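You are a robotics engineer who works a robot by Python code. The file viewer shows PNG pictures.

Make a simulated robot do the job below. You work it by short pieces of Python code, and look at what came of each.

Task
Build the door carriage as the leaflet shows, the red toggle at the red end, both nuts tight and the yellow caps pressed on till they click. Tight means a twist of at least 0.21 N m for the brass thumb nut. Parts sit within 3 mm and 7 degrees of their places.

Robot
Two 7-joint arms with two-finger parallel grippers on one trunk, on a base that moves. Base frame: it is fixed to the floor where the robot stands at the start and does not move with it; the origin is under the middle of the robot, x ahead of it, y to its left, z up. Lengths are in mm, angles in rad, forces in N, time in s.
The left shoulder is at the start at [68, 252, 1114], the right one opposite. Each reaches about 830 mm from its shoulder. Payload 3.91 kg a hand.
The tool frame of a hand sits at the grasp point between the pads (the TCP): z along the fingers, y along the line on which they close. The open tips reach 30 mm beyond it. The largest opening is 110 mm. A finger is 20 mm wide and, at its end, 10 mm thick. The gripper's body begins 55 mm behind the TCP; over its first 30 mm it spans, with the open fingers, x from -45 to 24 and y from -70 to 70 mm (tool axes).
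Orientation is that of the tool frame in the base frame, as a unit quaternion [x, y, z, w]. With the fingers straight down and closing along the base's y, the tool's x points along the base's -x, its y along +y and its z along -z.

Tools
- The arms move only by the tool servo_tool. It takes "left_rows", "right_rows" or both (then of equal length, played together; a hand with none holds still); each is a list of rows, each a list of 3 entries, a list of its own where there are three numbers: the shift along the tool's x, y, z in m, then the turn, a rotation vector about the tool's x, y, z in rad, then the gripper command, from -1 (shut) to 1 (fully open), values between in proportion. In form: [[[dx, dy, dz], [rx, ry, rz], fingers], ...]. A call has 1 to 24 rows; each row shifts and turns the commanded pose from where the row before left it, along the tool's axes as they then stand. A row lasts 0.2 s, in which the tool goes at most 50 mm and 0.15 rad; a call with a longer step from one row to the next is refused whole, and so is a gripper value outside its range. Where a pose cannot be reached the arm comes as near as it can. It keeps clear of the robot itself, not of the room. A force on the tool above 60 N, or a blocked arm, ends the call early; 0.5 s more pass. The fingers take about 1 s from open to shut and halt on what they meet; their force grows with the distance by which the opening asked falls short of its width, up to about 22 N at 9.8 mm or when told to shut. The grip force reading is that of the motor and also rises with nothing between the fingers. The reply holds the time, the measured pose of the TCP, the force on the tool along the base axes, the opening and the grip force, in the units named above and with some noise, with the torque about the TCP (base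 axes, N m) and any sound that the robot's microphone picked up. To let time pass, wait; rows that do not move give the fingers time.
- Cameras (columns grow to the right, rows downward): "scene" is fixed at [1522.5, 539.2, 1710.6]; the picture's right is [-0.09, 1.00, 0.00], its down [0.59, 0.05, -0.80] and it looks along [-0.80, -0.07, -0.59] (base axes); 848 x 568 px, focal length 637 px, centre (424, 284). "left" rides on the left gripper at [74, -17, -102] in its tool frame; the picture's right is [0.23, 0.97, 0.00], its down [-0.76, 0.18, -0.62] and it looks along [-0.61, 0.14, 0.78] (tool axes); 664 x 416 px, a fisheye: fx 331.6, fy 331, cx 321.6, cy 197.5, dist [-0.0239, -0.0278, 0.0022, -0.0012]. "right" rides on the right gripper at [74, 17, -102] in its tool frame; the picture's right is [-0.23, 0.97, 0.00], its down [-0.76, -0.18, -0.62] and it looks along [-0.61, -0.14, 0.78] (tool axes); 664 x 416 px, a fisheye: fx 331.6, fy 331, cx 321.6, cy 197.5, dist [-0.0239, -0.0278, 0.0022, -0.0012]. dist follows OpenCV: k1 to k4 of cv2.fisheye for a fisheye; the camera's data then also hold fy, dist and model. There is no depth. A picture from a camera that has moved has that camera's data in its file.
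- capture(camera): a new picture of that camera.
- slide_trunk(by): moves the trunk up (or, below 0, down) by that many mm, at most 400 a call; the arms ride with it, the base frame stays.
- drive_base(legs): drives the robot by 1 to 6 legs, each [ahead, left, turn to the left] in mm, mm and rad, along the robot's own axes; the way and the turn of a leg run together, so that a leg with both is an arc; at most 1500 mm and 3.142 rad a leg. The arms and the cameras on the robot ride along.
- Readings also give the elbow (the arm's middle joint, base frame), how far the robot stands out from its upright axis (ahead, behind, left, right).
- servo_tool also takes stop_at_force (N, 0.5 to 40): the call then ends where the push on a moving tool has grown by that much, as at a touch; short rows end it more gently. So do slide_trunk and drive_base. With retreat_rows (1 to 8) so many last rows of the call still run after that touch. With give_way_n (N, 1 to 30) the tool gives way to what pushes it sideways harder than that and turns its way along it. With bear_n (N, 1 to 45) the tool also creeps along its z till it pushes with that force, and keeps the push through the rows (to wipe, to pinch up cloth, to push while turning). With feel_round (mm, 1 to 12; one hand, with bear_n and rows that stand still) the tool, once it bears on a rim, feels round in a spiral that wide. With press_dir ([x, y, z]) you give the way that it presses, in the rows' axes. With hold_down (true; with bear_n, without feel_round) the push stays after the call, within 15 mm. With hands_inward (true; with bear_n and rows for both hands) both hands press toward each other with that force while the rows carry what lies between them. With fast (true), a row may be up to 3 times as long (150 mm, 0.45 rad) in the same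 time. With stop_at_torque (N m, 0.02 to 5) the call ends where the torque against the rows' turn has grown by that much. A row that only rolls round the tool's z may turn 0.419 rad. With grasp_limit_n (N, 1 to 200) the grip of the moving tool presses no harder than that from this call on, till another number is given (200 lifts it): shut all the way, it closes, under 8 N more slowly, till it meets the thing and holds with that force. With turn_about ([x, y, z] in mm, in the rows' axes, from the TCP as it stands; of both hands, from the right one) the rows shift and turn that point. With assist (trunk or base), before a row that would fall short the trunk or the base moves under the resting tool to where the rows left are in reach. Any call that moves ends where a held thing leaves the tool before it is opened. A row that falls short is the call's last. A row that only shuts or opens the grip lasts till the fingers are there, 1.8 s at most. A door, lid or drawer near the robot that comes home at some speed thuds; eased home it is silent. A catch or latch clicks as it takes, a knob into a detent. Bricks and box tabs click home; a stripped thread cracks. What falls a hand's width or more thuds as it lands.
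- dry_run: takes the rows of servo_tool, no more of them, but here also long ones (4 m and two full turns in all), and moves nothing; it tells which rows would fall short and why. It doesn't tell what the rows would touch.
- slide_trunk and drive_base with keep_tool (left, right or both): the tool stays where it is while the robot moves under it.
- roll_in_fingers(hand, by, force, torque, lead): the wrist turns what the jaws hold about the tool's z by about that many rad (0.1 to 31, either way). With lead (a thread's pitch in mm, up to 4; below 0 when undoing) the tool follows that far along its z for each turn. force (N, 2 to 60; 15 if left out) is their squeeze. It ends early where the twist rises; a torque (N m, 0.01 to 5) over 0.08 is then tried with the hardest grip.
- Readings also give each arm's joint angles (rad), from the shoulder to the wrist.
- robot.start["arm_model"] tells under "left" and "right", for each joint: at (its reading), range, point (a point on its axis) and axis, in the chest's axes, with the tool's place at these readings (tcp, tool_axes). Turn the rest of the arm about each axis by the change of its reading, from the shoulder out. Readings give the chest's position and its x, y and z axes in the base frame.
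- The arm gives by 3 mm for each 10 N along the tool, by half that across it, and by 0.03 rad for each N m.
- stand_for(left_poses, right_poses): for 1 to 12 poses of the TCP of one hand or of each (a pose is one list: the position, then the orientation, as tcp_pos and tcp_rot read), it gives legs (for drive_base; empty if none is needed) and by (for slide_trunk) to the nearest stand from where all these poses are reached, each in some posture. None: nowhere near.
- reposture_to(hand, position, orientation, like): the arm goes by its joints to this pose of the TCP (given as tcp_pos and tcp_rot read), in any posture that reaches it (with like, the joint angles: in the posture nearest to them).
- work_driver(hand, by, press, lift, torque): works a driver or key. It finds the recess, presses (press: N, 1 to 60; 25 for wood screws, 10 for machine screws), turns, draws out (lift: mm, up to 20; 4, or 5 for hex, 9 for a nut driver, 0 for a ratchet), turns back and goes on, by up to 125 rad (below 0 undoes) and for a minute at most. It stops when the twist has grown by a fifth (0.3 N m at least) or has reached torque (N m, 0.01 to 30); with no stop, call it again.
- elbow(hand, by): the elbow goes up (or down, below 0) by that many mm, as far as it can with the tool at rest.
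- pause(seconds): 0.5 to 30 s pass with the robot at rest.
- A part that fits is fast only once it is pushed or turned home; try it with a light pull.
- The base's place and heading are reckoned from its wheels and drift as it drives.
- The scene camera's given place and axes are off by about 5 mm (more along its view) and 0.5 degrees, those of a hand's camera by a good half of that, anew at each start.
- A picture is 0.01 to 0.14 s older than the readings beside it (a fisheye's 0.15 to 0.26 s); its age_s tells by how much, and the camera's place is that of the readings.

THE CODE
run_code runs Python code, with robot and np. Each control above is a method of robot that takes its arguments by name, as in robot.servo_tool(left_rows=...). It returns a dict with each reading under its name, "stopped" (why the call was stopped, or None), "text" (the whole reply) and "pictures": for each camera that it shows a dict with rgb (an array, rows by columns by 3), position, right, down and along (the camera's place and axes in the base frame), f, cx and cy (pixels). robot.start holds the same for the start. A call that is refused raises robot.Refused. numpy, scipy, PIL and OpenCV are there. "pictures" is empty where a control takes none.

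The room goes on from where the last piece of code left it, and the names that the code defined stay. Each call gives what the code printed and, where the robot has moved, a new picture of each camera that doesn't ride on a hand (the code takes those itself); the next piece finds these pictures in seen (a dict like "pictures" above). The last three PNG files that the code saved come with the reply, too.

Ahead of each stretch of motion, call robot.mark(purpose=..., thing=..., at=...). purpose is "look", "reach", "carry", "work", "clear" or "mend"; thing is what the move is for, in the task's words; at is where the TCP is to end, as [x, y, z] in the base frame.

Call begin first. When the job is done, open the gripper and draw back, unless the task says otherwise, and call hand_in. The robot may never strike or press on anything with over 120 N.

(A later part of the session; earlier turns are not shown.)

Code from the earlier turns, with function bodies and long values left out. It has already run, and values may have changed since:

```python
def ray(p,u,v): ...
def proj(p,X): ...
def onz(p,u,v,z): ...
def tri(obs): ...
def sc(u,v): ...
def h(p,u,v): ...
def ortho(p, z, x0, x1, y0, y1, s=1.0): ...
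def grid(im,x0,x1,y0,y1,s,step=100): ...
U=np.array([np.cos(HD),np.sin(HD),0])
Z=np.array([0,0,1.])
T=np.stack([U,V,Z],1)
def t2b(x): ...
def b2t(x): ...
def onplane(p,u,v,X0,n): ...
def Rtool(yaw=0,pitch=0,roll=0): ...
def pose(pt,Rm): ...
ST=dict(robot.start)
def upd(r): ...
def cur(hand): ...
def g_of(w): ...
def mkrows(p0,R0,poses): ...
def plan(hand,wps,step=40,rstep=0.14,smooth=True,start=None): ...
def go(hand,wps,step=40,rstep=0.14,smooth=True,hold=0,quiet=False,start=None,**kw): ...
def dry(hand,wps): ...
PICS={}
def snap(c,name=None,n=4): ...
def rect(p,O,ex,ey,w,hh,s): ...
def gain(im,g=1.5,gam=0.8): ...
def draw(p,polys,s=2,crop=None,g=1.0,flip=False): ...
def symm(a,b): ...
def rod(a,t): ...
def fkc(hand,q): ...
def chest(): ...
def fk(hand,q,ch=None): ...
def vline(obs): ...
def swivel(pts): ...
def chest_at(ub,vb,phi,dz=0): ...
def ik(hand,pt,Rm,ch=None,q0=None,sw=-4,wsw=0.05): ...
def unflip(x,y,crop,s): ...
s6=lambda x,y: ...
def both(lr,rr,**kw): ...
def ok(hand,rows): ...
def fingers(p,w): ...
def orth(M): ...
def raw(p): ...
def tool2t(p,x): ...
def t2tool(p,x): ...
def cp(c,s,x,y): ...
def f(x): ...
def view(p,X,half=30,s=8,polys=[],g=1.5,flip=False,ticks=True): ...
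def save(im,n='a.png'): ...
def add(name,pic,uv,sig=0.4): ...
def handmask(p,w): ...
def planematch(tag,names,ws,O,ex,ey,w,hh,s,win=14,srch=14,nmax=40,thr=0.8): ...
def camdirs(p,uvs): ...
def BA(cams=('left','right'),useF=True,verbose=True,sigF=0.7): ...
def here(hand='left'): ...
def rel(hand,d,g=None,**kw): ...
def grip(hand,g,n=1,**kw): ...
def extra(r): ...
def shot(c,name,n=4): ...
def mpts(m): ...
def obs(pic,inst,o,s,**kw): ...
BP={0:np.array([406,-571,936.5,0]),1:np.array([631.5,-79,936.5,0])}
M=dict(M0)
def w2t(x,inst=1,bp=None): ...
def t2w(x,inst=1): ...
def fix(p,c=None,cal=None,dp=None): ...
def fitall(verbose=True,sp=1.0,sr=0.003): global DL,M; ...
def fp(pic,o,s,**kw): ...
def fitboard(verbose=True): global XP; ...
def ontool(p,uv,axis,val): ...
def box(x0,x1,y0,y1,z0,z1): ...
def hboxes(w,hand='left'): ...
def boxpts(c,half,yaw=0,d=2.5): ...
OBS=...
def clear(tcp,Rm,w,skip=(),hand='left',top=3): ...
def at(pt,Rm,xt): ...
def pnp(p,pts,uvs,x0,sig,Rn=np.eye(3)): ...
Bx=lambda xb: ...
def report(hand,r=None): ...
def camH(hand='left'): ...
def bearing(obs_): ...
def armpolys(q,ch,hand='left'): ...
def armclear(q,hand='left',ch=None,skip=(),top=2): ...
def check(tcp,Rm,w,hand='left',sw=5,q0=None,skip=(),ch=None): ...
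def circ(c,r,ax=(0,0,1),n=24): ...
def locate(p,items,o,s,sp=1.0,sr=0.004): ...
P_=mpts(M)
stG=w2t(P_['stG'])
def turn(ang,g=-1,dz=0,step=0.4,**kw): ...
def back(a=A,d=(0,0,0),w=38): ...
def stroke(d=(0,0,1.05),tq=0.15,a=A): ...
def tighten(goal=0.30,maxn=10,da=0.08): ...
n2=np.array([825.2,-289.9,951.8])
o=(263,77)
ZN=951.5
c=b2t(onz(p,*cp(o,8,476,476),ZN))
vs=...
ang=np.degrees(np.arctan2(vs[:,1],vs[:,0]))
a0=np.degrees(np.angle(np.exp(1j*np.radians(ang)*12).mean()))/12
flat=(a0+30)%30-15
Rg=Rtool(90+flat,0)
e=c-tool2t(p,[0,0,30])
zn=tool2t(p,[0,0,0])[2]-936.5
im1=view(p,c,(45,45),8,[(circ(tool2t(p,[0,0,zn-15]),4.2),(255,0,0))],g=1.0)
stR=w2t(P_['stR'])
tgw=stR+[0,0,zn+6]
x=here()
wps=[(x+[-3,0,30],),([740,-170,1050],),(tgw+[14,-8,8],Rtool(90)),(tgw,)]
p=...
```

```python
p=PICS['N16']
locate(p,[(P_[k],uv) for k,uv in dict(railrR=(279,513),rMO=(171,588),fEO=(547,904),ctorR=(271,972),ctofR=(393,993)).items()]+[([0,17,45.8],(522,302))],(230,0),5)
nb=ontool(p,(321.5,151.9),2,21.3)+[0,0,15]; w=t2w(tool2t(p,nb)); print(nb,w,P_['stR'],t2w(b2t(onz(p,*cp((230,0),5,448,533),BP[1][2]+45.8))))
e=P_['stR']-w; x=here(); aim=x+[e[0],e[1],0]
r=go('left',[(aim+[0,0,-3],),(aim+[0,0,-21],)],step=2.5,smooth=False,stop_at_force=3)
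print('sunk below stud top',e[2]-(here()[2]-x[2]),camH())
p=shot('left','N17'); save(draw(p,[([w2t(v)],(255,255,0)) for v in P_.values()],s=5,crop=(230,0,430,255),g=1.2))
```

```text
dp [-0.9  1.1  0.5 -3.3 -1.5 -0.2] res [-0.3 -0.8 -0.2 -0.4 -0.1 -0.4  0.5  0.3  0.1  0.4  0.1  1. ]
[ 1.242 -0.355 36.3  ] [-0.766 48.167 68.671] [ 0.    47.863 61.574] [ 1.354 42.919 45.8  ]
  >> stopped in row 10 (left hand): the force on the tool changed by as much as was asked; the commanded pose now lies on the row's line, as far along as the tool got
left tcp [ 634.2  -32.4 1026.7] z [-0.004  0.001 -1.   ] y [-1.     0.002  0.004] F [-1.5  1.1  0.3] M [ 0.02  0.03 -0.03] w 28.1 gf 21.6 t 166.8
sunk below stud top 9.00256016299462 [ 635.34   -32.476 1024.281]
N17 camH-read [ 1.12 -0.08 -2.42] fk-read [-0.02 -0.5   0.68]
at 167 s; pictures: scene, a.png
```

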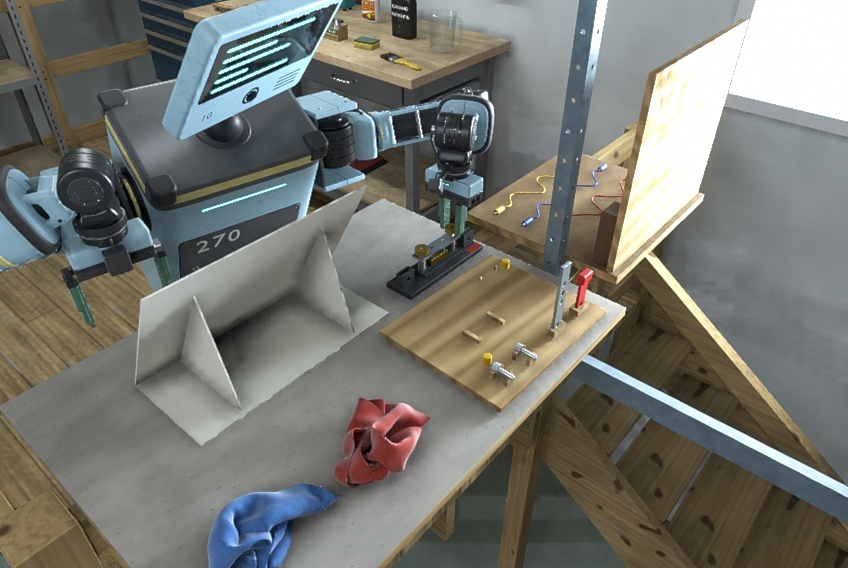

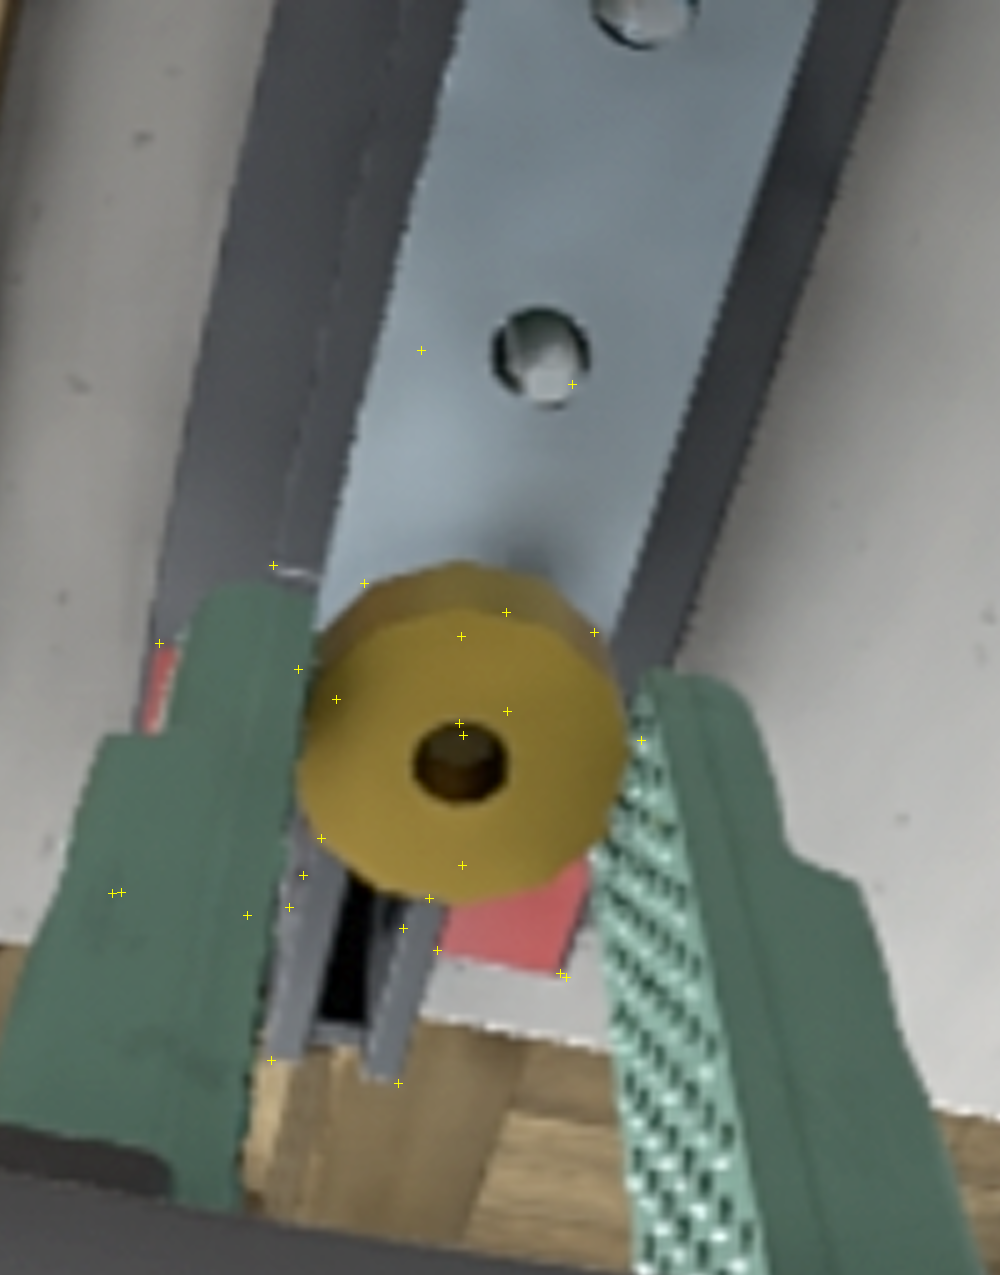

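```python
robot.mark(purpose='work',thing='second brass thumb nut',at=list(t2b([634.7,-33.8,1021.5])))
print(ST['left_joint angles'])
r=turn(2.094,dz=0.8,step=0.35,stop_at_torque=0.15,turn_about=[1.2,-0.3,0])
d=b2t(cur('left')[1]@[1.2,-0.3,0]); d[2]=-1.2
if not r['stopped']:
    for i in range(4):
        r=stroke(d=d)
        if r is None or r['stopped']: break
        F=b2t(ST['left_force']); d=np.array([0.07*F[0],0.07*F[1],1.05-(0.7 if i==0 else 0)])
r2=upd(robot.servo_tool(left_rows=[[[0,0,0],[0,0,0],-1]]))
p=shot('left','N18'); save(view(p,stR,(50,50),7,g=1.2)); print(ST['left_joint angles'])
```

```text
[2.138, 1.401, -1.312, 2.281, -1.333, 1.815, -0.449]
left tcp [ 634.6  -33.5 1025.8] z [-0.005  0.01  -1.   ] y [0.498 0.867 0.006] F [-6.3  1.6 -0.9] M [0.06 0.05 0.02] w 28.1 gf 22.0 t 168.3
   camH [ 635.27  -35.12 1024.36] q7 -2.525
grip w 29.0 F [-4.5 -0.6  0.3] z 1024.7
left tcp [ 634.6  -32.4 1023.6] z [-0.005  0.007 -1.   ] y [0.503 0.864 0.004] F [-6.4  4.   0.9] M [0.16 0.09 0.02] w 27.9 gf 22.0 t 175.9
   camH [ 636.07  -33.28 1022.98] q7 -2.534
grip w 29.2 F [-2.5 -0.1  0.1] z 1023.5
left tcp [ 635.7  -34.1 1022.6] z [-0.     0.003 -1.   ] y [0.503 0.864 0.002] F [-0.9  2.1  0.2] M [0.12 0.09 0.02] w 29.0 gf 22.8 t 183.7
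   camH [ 636.11  -34.68 1020.87] q7 -2.534
grip w 28.9 F [-2.9 -1.1 -0.3] z 1022.8
left tcp [ 635.8  -33.4 1021. ] z [-0.006  0.005 -1.   ] y [0.502 0.865 0.002] F [-1.2  1.2  0.1] M [-0.01  0.05  0.03] w 28.9 gf 22.2 t 190.7
   camH [ 635.32  -33.8  1020.71] q7 -2.531
grip w 28.1 F [-2.4  0.3 -0.4] z 1022.6
left tcp [ 635.3  -33.4 1021.9] z [-0.004  0.004 -1.   ] y [0.502 0.865 0.001] F [1.6 2.2 0.1] M [-0.03  0.09  0.  ] w 27.9 gf 22.1 t 197.8
   camH [ 634.63  -34.06 1022.06] q7 -2.531
N18 camH-read [-0.72 -0.61  0.15] fk-read [ 0.53 -0.97 -0.12]
crop origin (271, 103) s 7
[1.969, 1.393, -1.145, 2.288, -1.36, 1.836, -2.531]
at 198 s; pictures: scene, a.png
```

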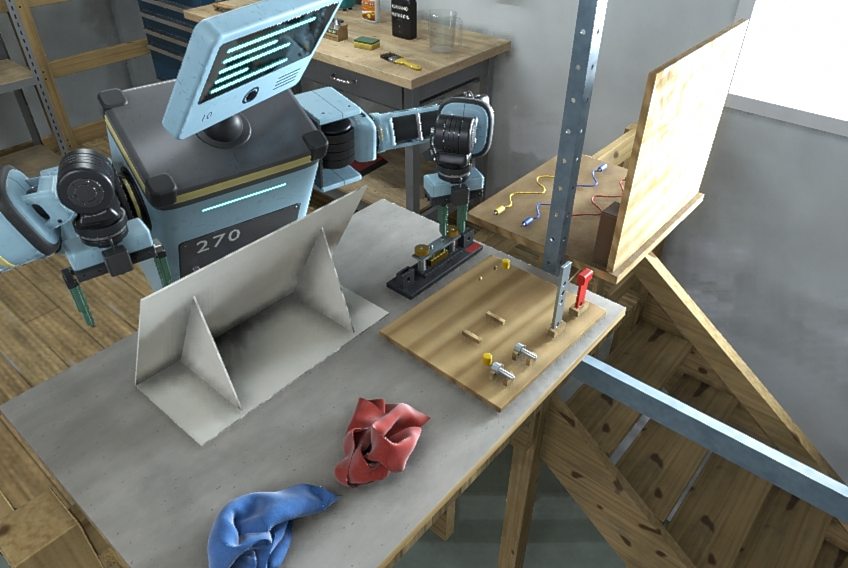

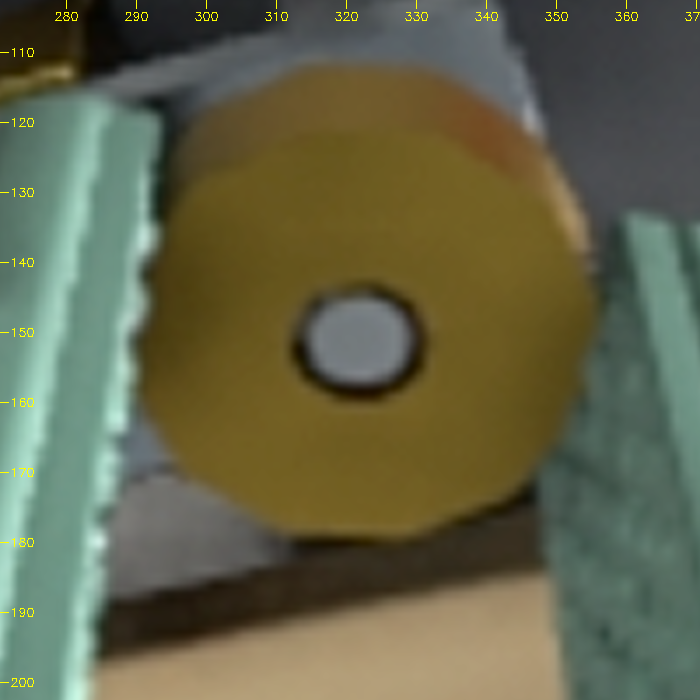

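```python
back(3.8,d=(0,0,0.8)); grip('left',-1)
r=turn(3.6,dz=0.6,step=0.15,stop_at_torque=0.15)
if r['stopped']: tighten(goal=0.31,maxn=6)
p=shot('left','N19'); save(draw(p,[([w2t(v)],(255,255,0)) for v in P_.values()],g=1.2))
```

```text
left tcp [ 636.   -33.6 1022.5] z [ 0.  0. -1.] y [ 0.133 -0.991  0.   ] F [-0.7  0.6 -0.2] M [0.02 0.01 0.03] w 28.3 gf 21.6 t 201.4
  >> stopped in row 18 (left hand): the torque grew by the amount asked; the commanded pose is now the measured one
left tcp [ 634.7  -32.1 1022.8] z [-0.004 -0.004 -1.   ] y [-0.692  0.722  0.   ] F [-0.2  0.8  0.5] M [ 0.06  0.05 -0.18] w 27.9 gf 22.0 t 205.5
   camH [ 635.01  -32.57 1021.84] q7 -1.248
Mz 0.24 q7 -1.314 w 27.9 F [ 0.7  0.5 -0.1]
Mz 0.2 q7 -1.398 w 27.9 F [ 0.2 -0.5  0.2]
Mz 0.33 q7 -1.475 w 28.2 F [ 0.4 -0.2  0.4]
N19 camH-read [ 1.27 -1.34 -1.24] fk-read [ 0.66 -0.94  0.14]
at 208 s; pictures: scene, a.png
```

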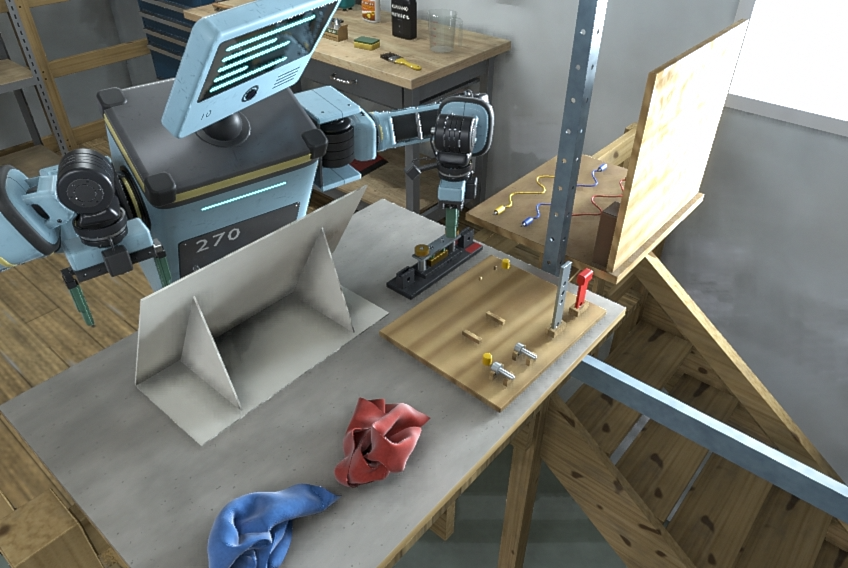

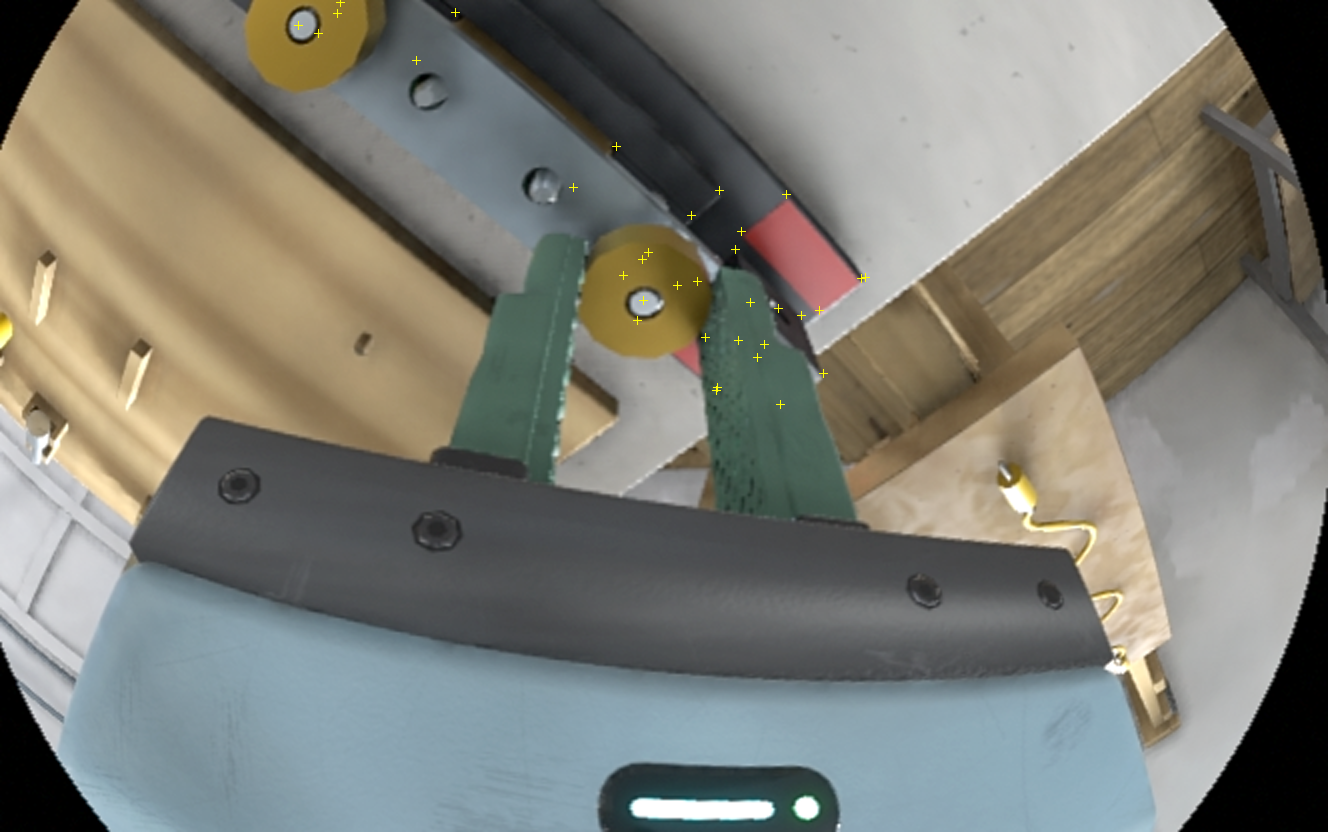

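```python
fp('H0',(0,0),2,barh1=(979,289),barh2=(913,306),barh3=(863,319),cap2=(1097,540)); 
Rg=Rtool(90); tg=np.array([941,-26.7,1038.]); check(tg,Rg,30,sw=-10,skip=('togH','togS')); check(tg+[0,0,25],Rg,30,sw=-10,skip=('togH','togS'))
for u_ in (720,780,840,900): check([u_,-55,1065],Rg,30,sw=-10)
robot.mark(purpose='clear',thing='second brass thumb nut',at=list(t2b(here()+[0,0,20])))
grip('left',g_of(38))
robot.mark(purpose='reach',thing='red toggle',at=list(t2b(tg)))
x=here(); wps=[(x+[0,0,20],),([720,-58,1062],Rtool(65),g_of(30)),([850,-58,1068],Rg),(tg+[0,0,28],)]
if ok('left',plan('left',wps+[(tg,)],step=35,smooth=False)):
    go('left',wps,step=35,smooth=False,hold=2); p=shot('left','U0'); print(ST['left_joint angles'],b2t(ST['left_elbow']))
    pl=[(np.array(box(937,943,-120,-96,936,1087)),(255,255,0)),(np.array(box(938,944,-38.7,-14.7,936,1006)),(255,255,0)),(np.array(box(934,948,-42.2,-11.2,1006,1026)),(0,255,255))]
    save(draw(p,pl,g=1.0))
```

```text
q [ 2.18  0.63 -1.42  0.72 -1.67  1.79 -1.27] err 0.0 [(22, 'post', 'fa'), (29, 'post', 'fa')] [(41.0, 'bar', 'cam'), (45.2, 'bar', 'rail'), (49.2, 'bar', 'blue')]
q [ 2.23  0.6  -1.44  0.66 -1.66  1.82 -1.3 ] err 0.0 [(27, 'post', 'fa'), (33, 'post', 'fa')] [(54.5, 'bar', 'rail'), (58.7, 'bar', 'fin1'), (59.1, 'bar', 'fin-1')]
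q [ 2.21  1.17 -1.35  1.95 -1.38  1.88 -0.54] err 0.0 [(77, 'post', 'fa'), (78, 'post', 'fa')] [(119.5, 'post', 'cbox'), (121.5, 'post', 'wrist'), (127.5, 'post', 'blue')]
q [ 2.2   1.05 -1.37  1.7  -1.45  1.88 -0.68] err 0.0 [(44, 'post', 'fa'), (44, 'post', 'fa')] [(105.2, 'bar', 'rail'), (109.0, 'post', 'cbox'), (116.2, 'bar', 'blue')]
q [ 2.2   0.92 -1.4   1.42 -1.53  1.87 -0.84] err 0.0 [(21, 'post', 'fa'), (22, 'post', 'fa')] [(53.3, 'bar', 'rail'), (69.1, 'togH', 'tip-1'), (69.3, 'bar', 'blue')]
q [ 2.21  0.75 -1.42  1.05 -1.6   1.85 -1.04] err 0.0 [(21, 'post', 'fa'), (31, 'post', 'fa')] [(12.7, 'togH', 'tip-1'), (29.9, 'togS', 'tip-1'), (30.1, 'bar', 'fin-1')]
left tcp [ 635.1  -31.8 1022.7] z [-0.002 -0.002 -1.   ] y [-0.504  0.863 -0.   ] F [0.9 0.3 0. ] M [ 0.01 -0.02  0.05] w 38.4 gf 0.0 t 208.8
left tcp [ 940.3  -29.4 1064.6] z [ 0.001 -0.004 -1.   ] y [-1.    -0.    -0.001] F [ 0.7 -0.4  0.5] M [-0.01  0.03  0.01] w 30.5 gf 0.0 t 212.0
U0 camH-read [-0.94 -1.13  0.09] fk-read [-0.42  0.77  0.54]
[2.278, 0.599, -1.487, 0.654, -1.623, 1.827, -1.297] [ 645.953   23.418 1177.5  ]
at 212 s; pictures: scene, a.png
```

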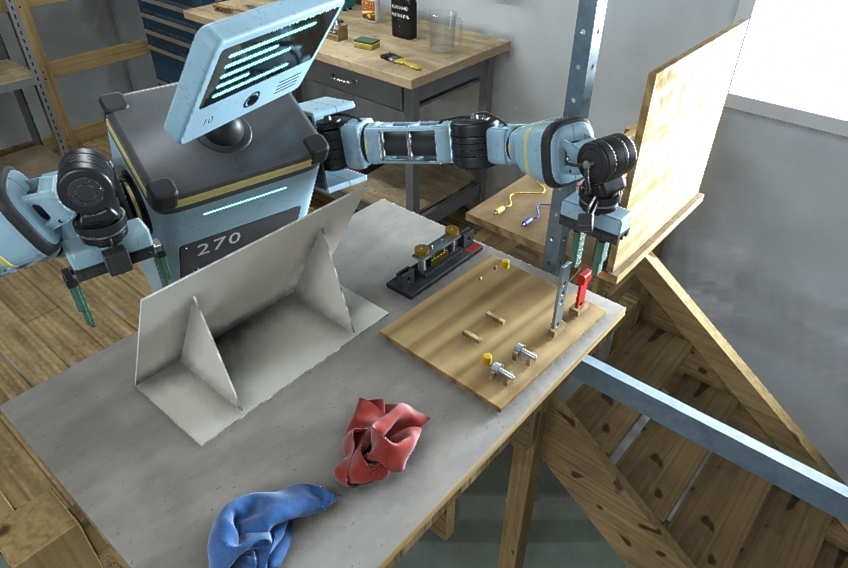

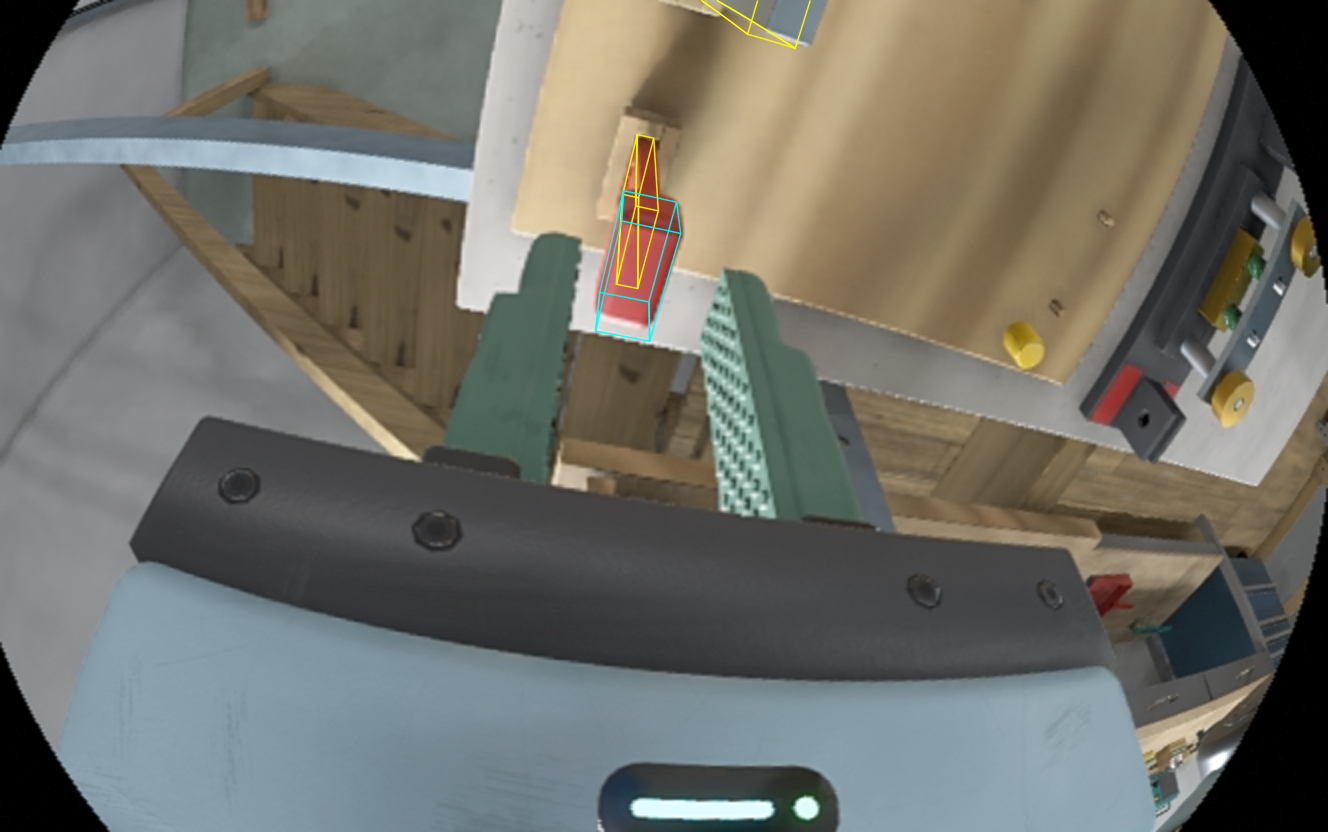

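```python
rel('left',[0.3,1.5,-27.5],step=15)
grip('left',-1)
p=shot('left','U1'); zb_=tool2t(p,[0,0,0])[2]-936.5; print(zb_)
Rw=Rtool(90+np.degrees(BP[1][3])); tgw=w2t([0,M['cb'],M['cH']+6+zb_])
for pt in ([850,-58,1080],[770,-45,1082],[700,5,1082],tgw): check(pt,Rw,14,sw=-8,skip=('togH','togS'))
robot.mark(purpose='carry',thing='red toggle',at=list(t2b(tgw-[0,0,39])))
x=here(); wps=[(x+[0,0,22],),(x+[-25,-3,34],),([850,-58,1080],),([770,-45,1082],),([700,5,1082],Rw),(tgw,)]
if 11<ST['left_width']<16 and ok('left',plan('left',wps,step=30,smooth=False)):
    go('left',wps[:1],step=11); go('left',wps[1:],step=30,hold=2); p=shot('left','U2'); del OBS['togH'],OBS['togS']
    def tb(p): return [(tool2t(p,box(-12,12,-3,3,40,zb_)),(255,255,0))]
    save(np.hstack([draw(PICS['U1'],tb(PICS['U1']),s=7,crop=(275,35,375,195),g=1.2),draw(p,tb(p)+[([w2t(v)],(0,255,255)) for v in P_.values()],s=7,crop=(275,35,375,195),g=1.5)]))
```

```text
left tcp [ 941.1  -27.4 1038. ] z [ 0.001 -0.002 -1.   ] y [-1.     0.002 -0.001] F [ 0.1 -0.   0.2] M [ 0.   -0.02  0.  ] w 30.5 gf 0.0 t 212.9
left tcp [ 941.1  -27.4 1037.8] z [ 0.001 -0.002 -1.   ] y [-1.     0.002 -0.001] F [-1.4 -0.   0.5] M [-0.    0.04 -0.02] w 15.3 gf 21.6 t 213.4
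U1 camH-read [ 0.03  1.7  -1.65] fk-read [-0.87  0.83 -0.63]
100.47397235397943
q [ 2.31  0.87 -1.47  1.33 -1.49  1.88 -0.89] err 0.0 [(21, 'post', 'fa'), (24, 'post', 'fa')] [(57.4, 'bar', 'rail'), (69.3, 'bar', 'fin-1'), (74.8, 'bar', 'tip-1')]
q [ 2.36  1.08 -1.49  1.71 -1.38  1.89 -0.7 ] err 0.0 [(46, 'post', 'fa'), (47, 'post', 'fa')] [(99.2, 'post', 'cbox'), (108.2, 'post', 'wrist'), (117.2, 'post', 'blue')]
q [ 2.62  1.32 -1.71  1.96 -1.29  1.88 -0.7 ] err 0.0 [(71, 'post', 'wr'), (82, 'post', 'fa')] [(74.3, 'post', 'blue'), (75.6, 'post', 'rail'), (76.0, 'post', 'wrist')]
q [ 2.97  1.47 -1.99  2.17 -1.22  1.91 -0.62] err 0.0 [(115, 'post', 'wr'), (138, 'post', 'fa')] [(109.2, 'post', 'rail'), (111.0, 'post', 'blue'), (122.8, 'post', 'wrist')]
left tcp [ 940.3  -27.4 1059.2] z [ 0.003 -0.001 -1.   ] y [-1.     0.002 -0.003] F [ 0.5 -0.7 -0.2] M [0.02 0.01 0.  ] w 15.3 gf 22.0 t 214.3
left tcp [ 634.4   15.6 1078.7] z [-0.006  0.    -1.   ] y [-1.     0.01   0.006] F [-0.6  0.5  0.2] M [ 0.01 -0.02  0.03] w 15.3 gf 22.2 t 217.3
U2 camH-read [0.58 0.59 1.31] fk-read [ 0.24 -0.75  0.31]
at 217 s; pictures: scene, a.png
```

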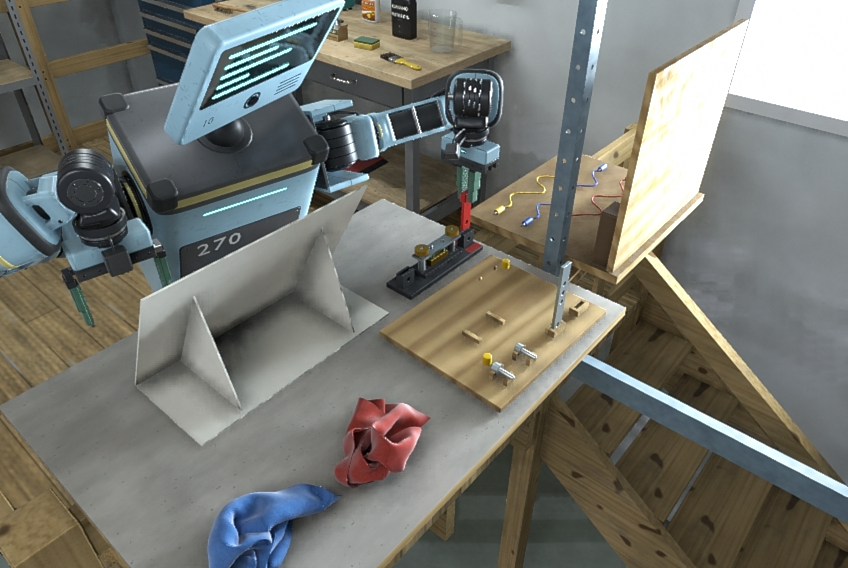

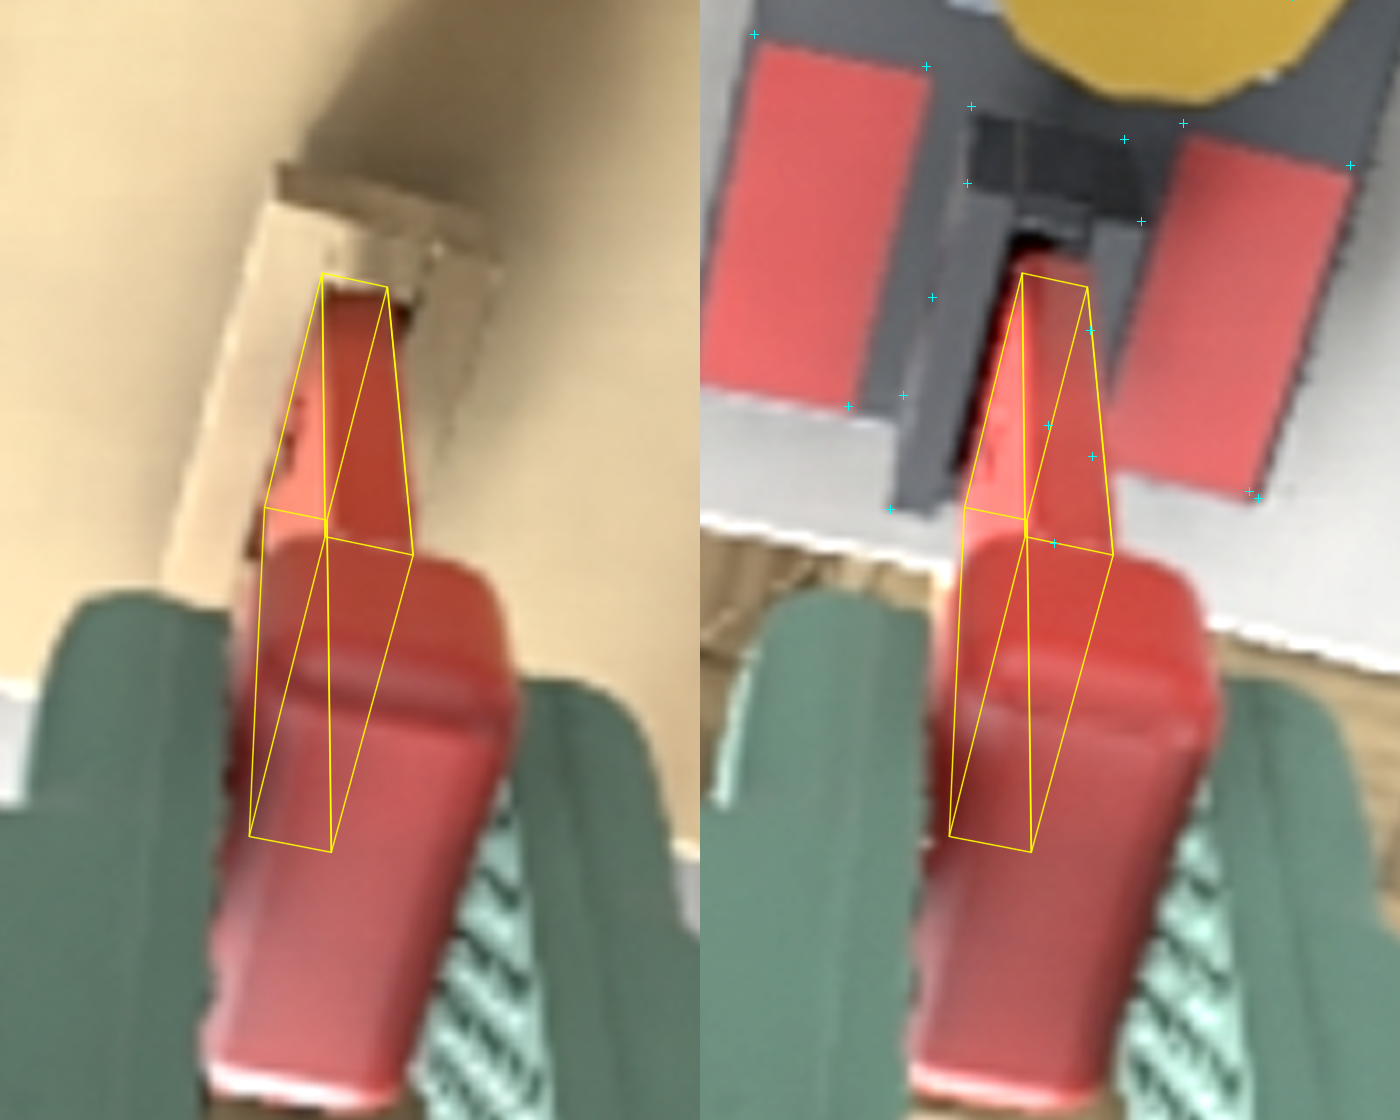

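```python
p=PICS['U2']; o=(175,35)
locate(p,[(P_[k],uv) for k,uv in dict(rMO=(758,42),rMI=(931,77),rEI=(851,412),fMI=(1188,135),fMO=(1353,177),fEO=(1252,503),cbirR=(974,113),ctirR=(970,192),ctifR=(1143,229),ctorR=(893,510)).items()],o,7)
a=[ontool(p,cp(o,7,*uv),2,zb_) for uv in [(1021,252),(1091,268)]]; print(a,[t2w(tool2t(p,k)) for k in a])
print('slot end',[t2w(b2t(onz(p,*cp(o,7,*uv),BP[1][2]+30))) for uv in [(1012,228),(1085,245)]],'cheek in',[t2w(b2t(onz(p,*cp(o,7,*uv),BP[1][2]+M['cH']))) for uv in [(1014,203),(1093,221),(948,470)]])
print('far side',ontool(p,cp(o,7,958,500),2,zb_))
pH=PICS['N4']; print('slot G',[t2w(b2t(onz(pH,*cp((230,0),5,*uv),BP[1][2]+30))) for uv in [(698,55),(752,78),(578,272),(635,298)]])
```

```text
dp [ 0.2 -0.6  0.2 -2.8 -2.6  2.5] res [ 0.1 -0.  -0.1 -0.3  0.1  0.3 -0.2 -0.4 -0.1 -0.4 -0.1 -0.4  0.2  0.2  0.1 -0.1  0.2  0.2 -0.1  1. ]
[array([ 13.924,  -3.506, 100.474]), array([ 13.843,   2.933, 100.474])] [array([ 2.928, 82.983, 40.876]), array([-3.512, 83.025, 40.89 ])]
slot end [array([ 3.508, 83.934, 30.   ]), array([-3.546, 84.02 , 30.   ])] cheek in [array([ 4.087, 80.696, 32.803]), array([-3.406, 80.741, 32.803]), array([  4.028, 108.742,  32.803])]
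far side [-11.43   -3.704 100.474]
slot G [array([   2.311, -110.599,   30.   ]), array([  -3.477, -110.895,   30.   ]), array([  2.978, -84.515,  30.   ]), array([ -3.442, -84.453,  30.   ])]
at 217 s; pictures: none, as the robot has not moved
```

```python
x=here(); aim=x+[0.35,1.7,0]
r=go('left',[(aim+[0,0,-4],),(aim+[0,0,-14],),(aim+[0,0,-44],)],step=2.5,smooth=False,stop_at_force=3)
print('bottom height',40.9+here()[2]-x[2],camH())
p=shot('left','U3'); save(draw(p,tb(p)+[([w2t(v)],(0,255,255)) for v in P_.values()],s=7,crop=(275,35,375,195),g=1.5))
```

```text
>> stopped in row 8 (left hand): the force on the tool changed by as much as was asked; the commanded pose now lies on the row's line, as far along as the tool got
left tcp [ 636.9   17.6 1064.8] z [-0.006 -0.002 -1.   ] y [-1.     0.01   0.006] F [ 0.3 -0.4  0.1] M [-0.01 -0.04  0.03] w 15.3 gf 22.1 t 219.3
bottom height 27.0 [ 636.84    17.261 1064.811]
U3 camH-read [-0.1  -0.37  0.01] fk-read [-2.54 -0.91  0.46]
at 219 s; pictures: scene, a.png
```

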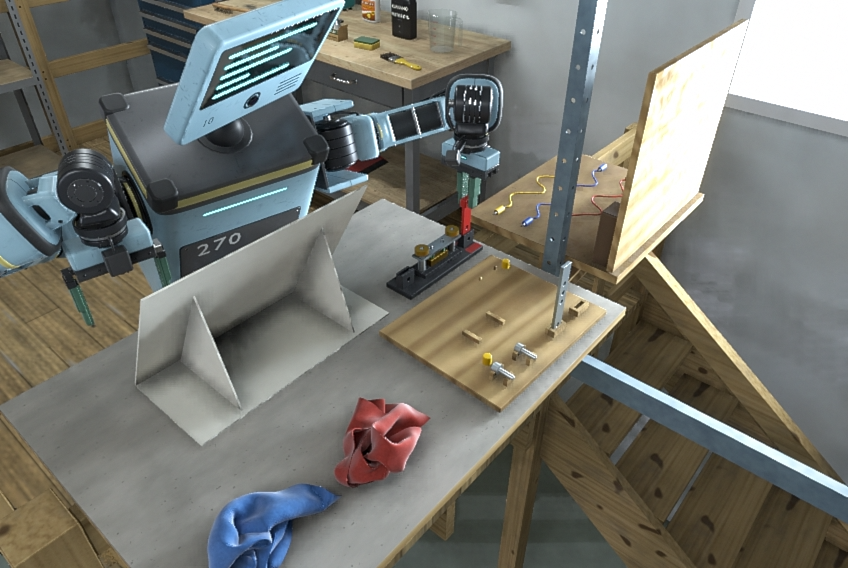

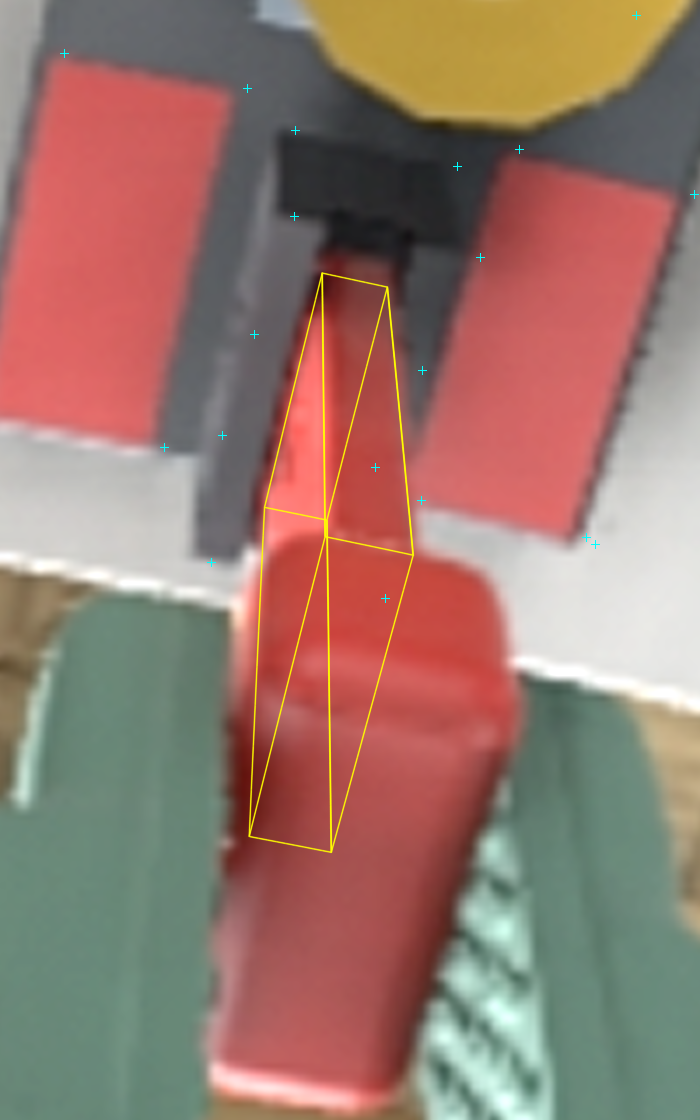

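```python
def onw(p,uv,axis,val):
    o,d=ray(p,*uv); o=t2w(b2t(o)); d=b2t(d)@rod(Z,BP[1][3]); return o+d*(val-o[axis])/d[axis]
print('end block top',[onw(PICS['H5'],cp((230,0),5,*uv),1,-80.5).round(1) for uv in [(500,206),(568,216),(456,176),(502,183)]])
for hh_ in (27,30):
    print(hh_,'H4',[onw(PICS['H4'],cp((230,0),5,*uv),2,hh_).round(1) for uv in [(505,134),(556,145),(464,308),(520,320)]],'H5',[onw(PICS['H5'],cp((230,0),5,*uv),2,hh_).round(1) for uv in [(511,174),(578,189),(575,0)]])
    print(hh_,'N4',[onw(PICS['N4'],cp((230,0),5,*uv),2,hh_).round(1) for uv in [(698,55),(752,78),(578,272),(635,298)]],'N17',[onw(PICS['N17'],cp((230,0),5,*uv),2,hh_).round(1) for uv in [(315,1018),(368,1026)]])
p=PICS['U3']; o=(275,35)
locate(p,[(P_[k],uv) for k,uv in dict(rMO=(49,57),rMI=(234,94),rEI=(151,447),fMI=(503,154),fMO=(680,197),fEO=(574,541),cbirR=(278,131),ctirR=(276,211),ctifR=(466,251),ctorR=(193,553)).items()],o,7)
print([t2w(tool2t(p,k)) for k in a])
print('toggle width',[onplane(PICS['G0'],*cp((0,0),4,*uv),t2b([938,0,0]),U)@T for uv in [(487,470),(325,760),(570,595),(458,835)]])
print('toggle width',[onplane(PICS['L0b'],*cp((500,105),7,*uv),t2b([938,0,0]),U)@T for uv in [(648,915),(738,1062),(712,870),(803,1012)]])
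```

```text
end block top [array([  3.3, -80.5,  27.3]), array([ -3.8, -80.5,  28.5]), array([  8.7, -80.5,  31.7]), array([  4. , -80.5,  32.4])]
27 H4 [array([   2.8, -111.8,   27. ]), array([  -4.1, -111.9,   27. ]), array([  3.5, -84.3,  27. ]), array([ -3.7, -84.3,  27. ])] H5 [array([  2.8, -85. ,  27. ]), array([ -4.5, -85.1,  27. ]), array([  -0.4, -111.2,   27. ])]
27 N4 [array([   1.8, -110.5,   27. ]), array([  -4.1, -110.8,   27. ]), array([  2.5, -83.9,  27. ]), array([ -4.1, -83.9,  27. ])] N17 [array([  3.5, 111.6,  27. ]), array([ -3.4, 111.3,  27. ])]
30 H4 [array([   3. , -109.9,   30. ]), array([  -3.7, -110. ,   30. ]), array([  3.7, -82.8,  30. ]), array([ -3.4, -82.9,  30. ])] H5 [array([  3. , -83.2,  30. ]), array([ -4.1, -83.3,  30. ]), array([  -0.1, -108.9,   30. ])]
30 N4 [array([   2.3, -110.6,   30. ]), array([  -3.5, -110.9,   30. ]), array([  3. , -84.5,  30. ]), array([ -3.4, -84.5,  30. ])] N17 [array([  3.7, 109.1,  30. ]), array([ -3. , 108.8,  30. ])]
dp [-1.4  0.2  0.5 -5.5 -0.1  1.1] res [ 0.2 -0.3 -0.2 -0.7 -0.1  0.2  0.2 -0.6 -0.1 -0.4 -0.3 -0.4  0.4  0.   0.2  0.5 -0.5  0.7  0.3  1.2]
[array([ 3.338, 84.759, 26.657]), array([-3.102, 84.817, 26.682])]
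toggle width [array([938.   , -40.93 , 950.031]), array([ 938.   ,  -40.327, 1003.18 ]), array([938.   , -16.369, 953.047]), array([938.   , -16.049, 997.602])]
toggle width [array([938.   , -40.174, 950.984]), array([ 938.   ,  -39.547, 1005.448]), array([938.   , -16.172, 952.466]), array([ 938.   ,  -15.3  , 1006.285])]
at 219 s; pictures: none, as the robot has not moved
```

```python
x=here(); aim=x+[-0.2,0.8,0]
r=go('left',[(aim+[0,0,0],),(aim+[0,0,-1],),(aim+[0,0,-3],),(aim+[0,0,-31],)],step=3,smooth=False,stop_at_force=3.5)
print('bottom height',27.3+here()[2]-x[2],camH())
p=shot('left','U4'); save(draw(p,tb(p)+[([w2t(v)],(0,255,255)) for v in P_.values()],s=7,crop=(275,35,375,195),g=1.5))
```

```text
>> stopped in row 13 (left hand): the force on the tool changed by as much as was asked; the commanded pose now lies on the row's line, as far along as the tool got
left tcp [ 635.9   18.5 1037.2] z [-0.004  0.001 -1.   ] y [-1.     0.01   0.004] F [ 0.1  0.1 -0.2] M [ 0.02 -0.03  0.01] w 15.3 gf 21.4 t 222.7
bottom height -0.2999999999999545 [ 635.654   18.26  1036.527]
U4 camH-read [-0.29 -0.25 -0.67] fk-read [-0.67 -1.32  0.53]
at 223 s; pictures: scene, a.png
```

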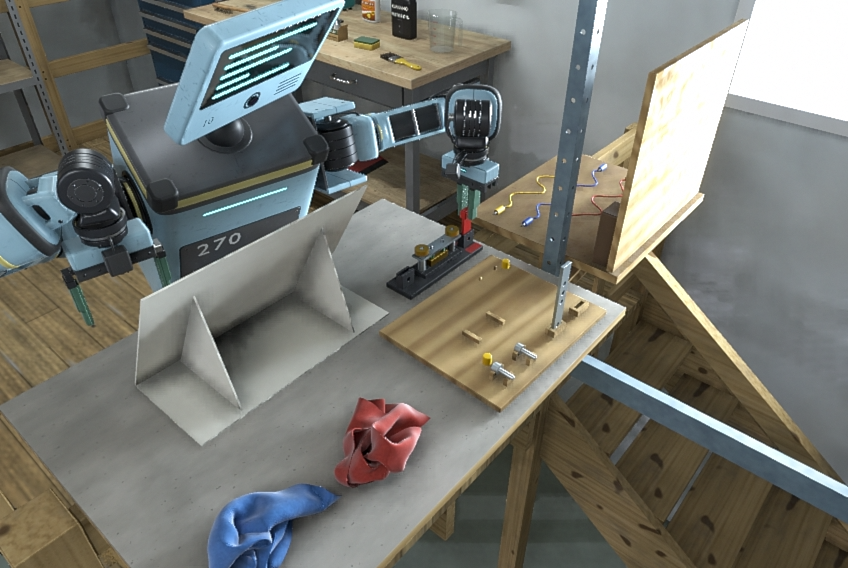

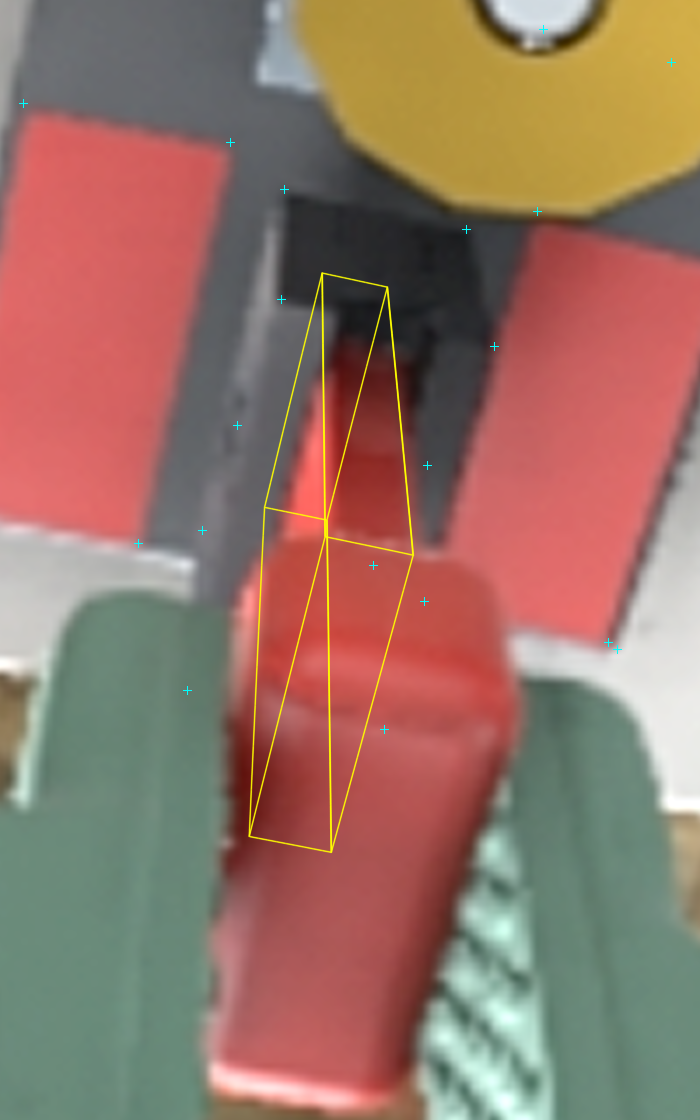

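```python
OBS['togS']=boxpts(w2t([0,98,35]),[3.5,13,35]); OBS['togH']=boxpts(w2t([0,98,79]),[8,16,10])
Rg=Rtool(90); tg=np.array([939.3,-108,1068.]); pre=tg+[0,36,0]
check(pre,Rg,24,sw=-8); check(tg+[0,0,22],Rg,24,sw=-8)
robot.mark(purpose='clear',thing='red toggle',at=list(t2b(here()+[0,0,28])))
grip('left',g_of(26))
robot.mark(purpose='reach',thing='grey bar',at=list(t2b(tg)))
x=here(); wps=[(x+[0,0,28],),([700,0,1072],),([775,-50,1070],Rg),([860,-68,1068],),(pre,)]
if ok('left',plan('left',wps+[(tg,),(tg+[0,0,20],)],step=35,smooth=False)):
    go('left',wps,step=35,hold=2); p=shot('left','V0'); print(ST['left_joint angles'],b2t(ST['left_elbow']))
    pl=[(np.array(box(936.3,942.3,-120.5,-95.5,936,1087)),(255,255,0))]
    save(draw(p,pl,g=1.0))
```

```text
q [ 2.28  0.53 -1.47  0.66 -1.62  1.84 -1.23] err 0.0 [(61, 'post', 'fa'), (64, 'post', 'fa2')] [(14.7, 'bar', 'fin-1'), (15.5, 'bar', 'fin1'), (15.6, 'bar', 'tip-1')]
q [ 2.31  0.43 -1.47  0.57 -1.62  1.86 -1.21] err 0.0 [(95, 'post', 'fa'), (97, 'post', 'fa2')] [(7.8, 'bar', 'tip-1'), (8.4, 'bar', 'fin-1'), (9.2, 'bar', 'tip1')]
left tcp [ 635.9   18.5 1037.2] z [-0.004  0.001 -1.   ] y [-1.     0.01   0.004] F [0.7 0.5 0.3] M [ 0.02 -0.01 -0.03] w 25.9 gf 0.1 t 223.2
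left tcp [ 938.9  -68.9 1068.9] z [-0.002 -0.001 -1.   ] y [-1.    -0.     0.002] F [0.  0.5 1.2] M [-0.01  0.01  0.01] w 25.9 gf 0.0 t 226.2
V0 camH-read [ 0.43 -1.26 -0.86] fk-read [ 1.11 -1.02 -0.03]
[2.278, 0.541, -1.478, 0.675, -1.613, 1.834, -1.22] [ 649.246    5.147 1181.4  ]
at 226 s; pictures: scene, a.png
```

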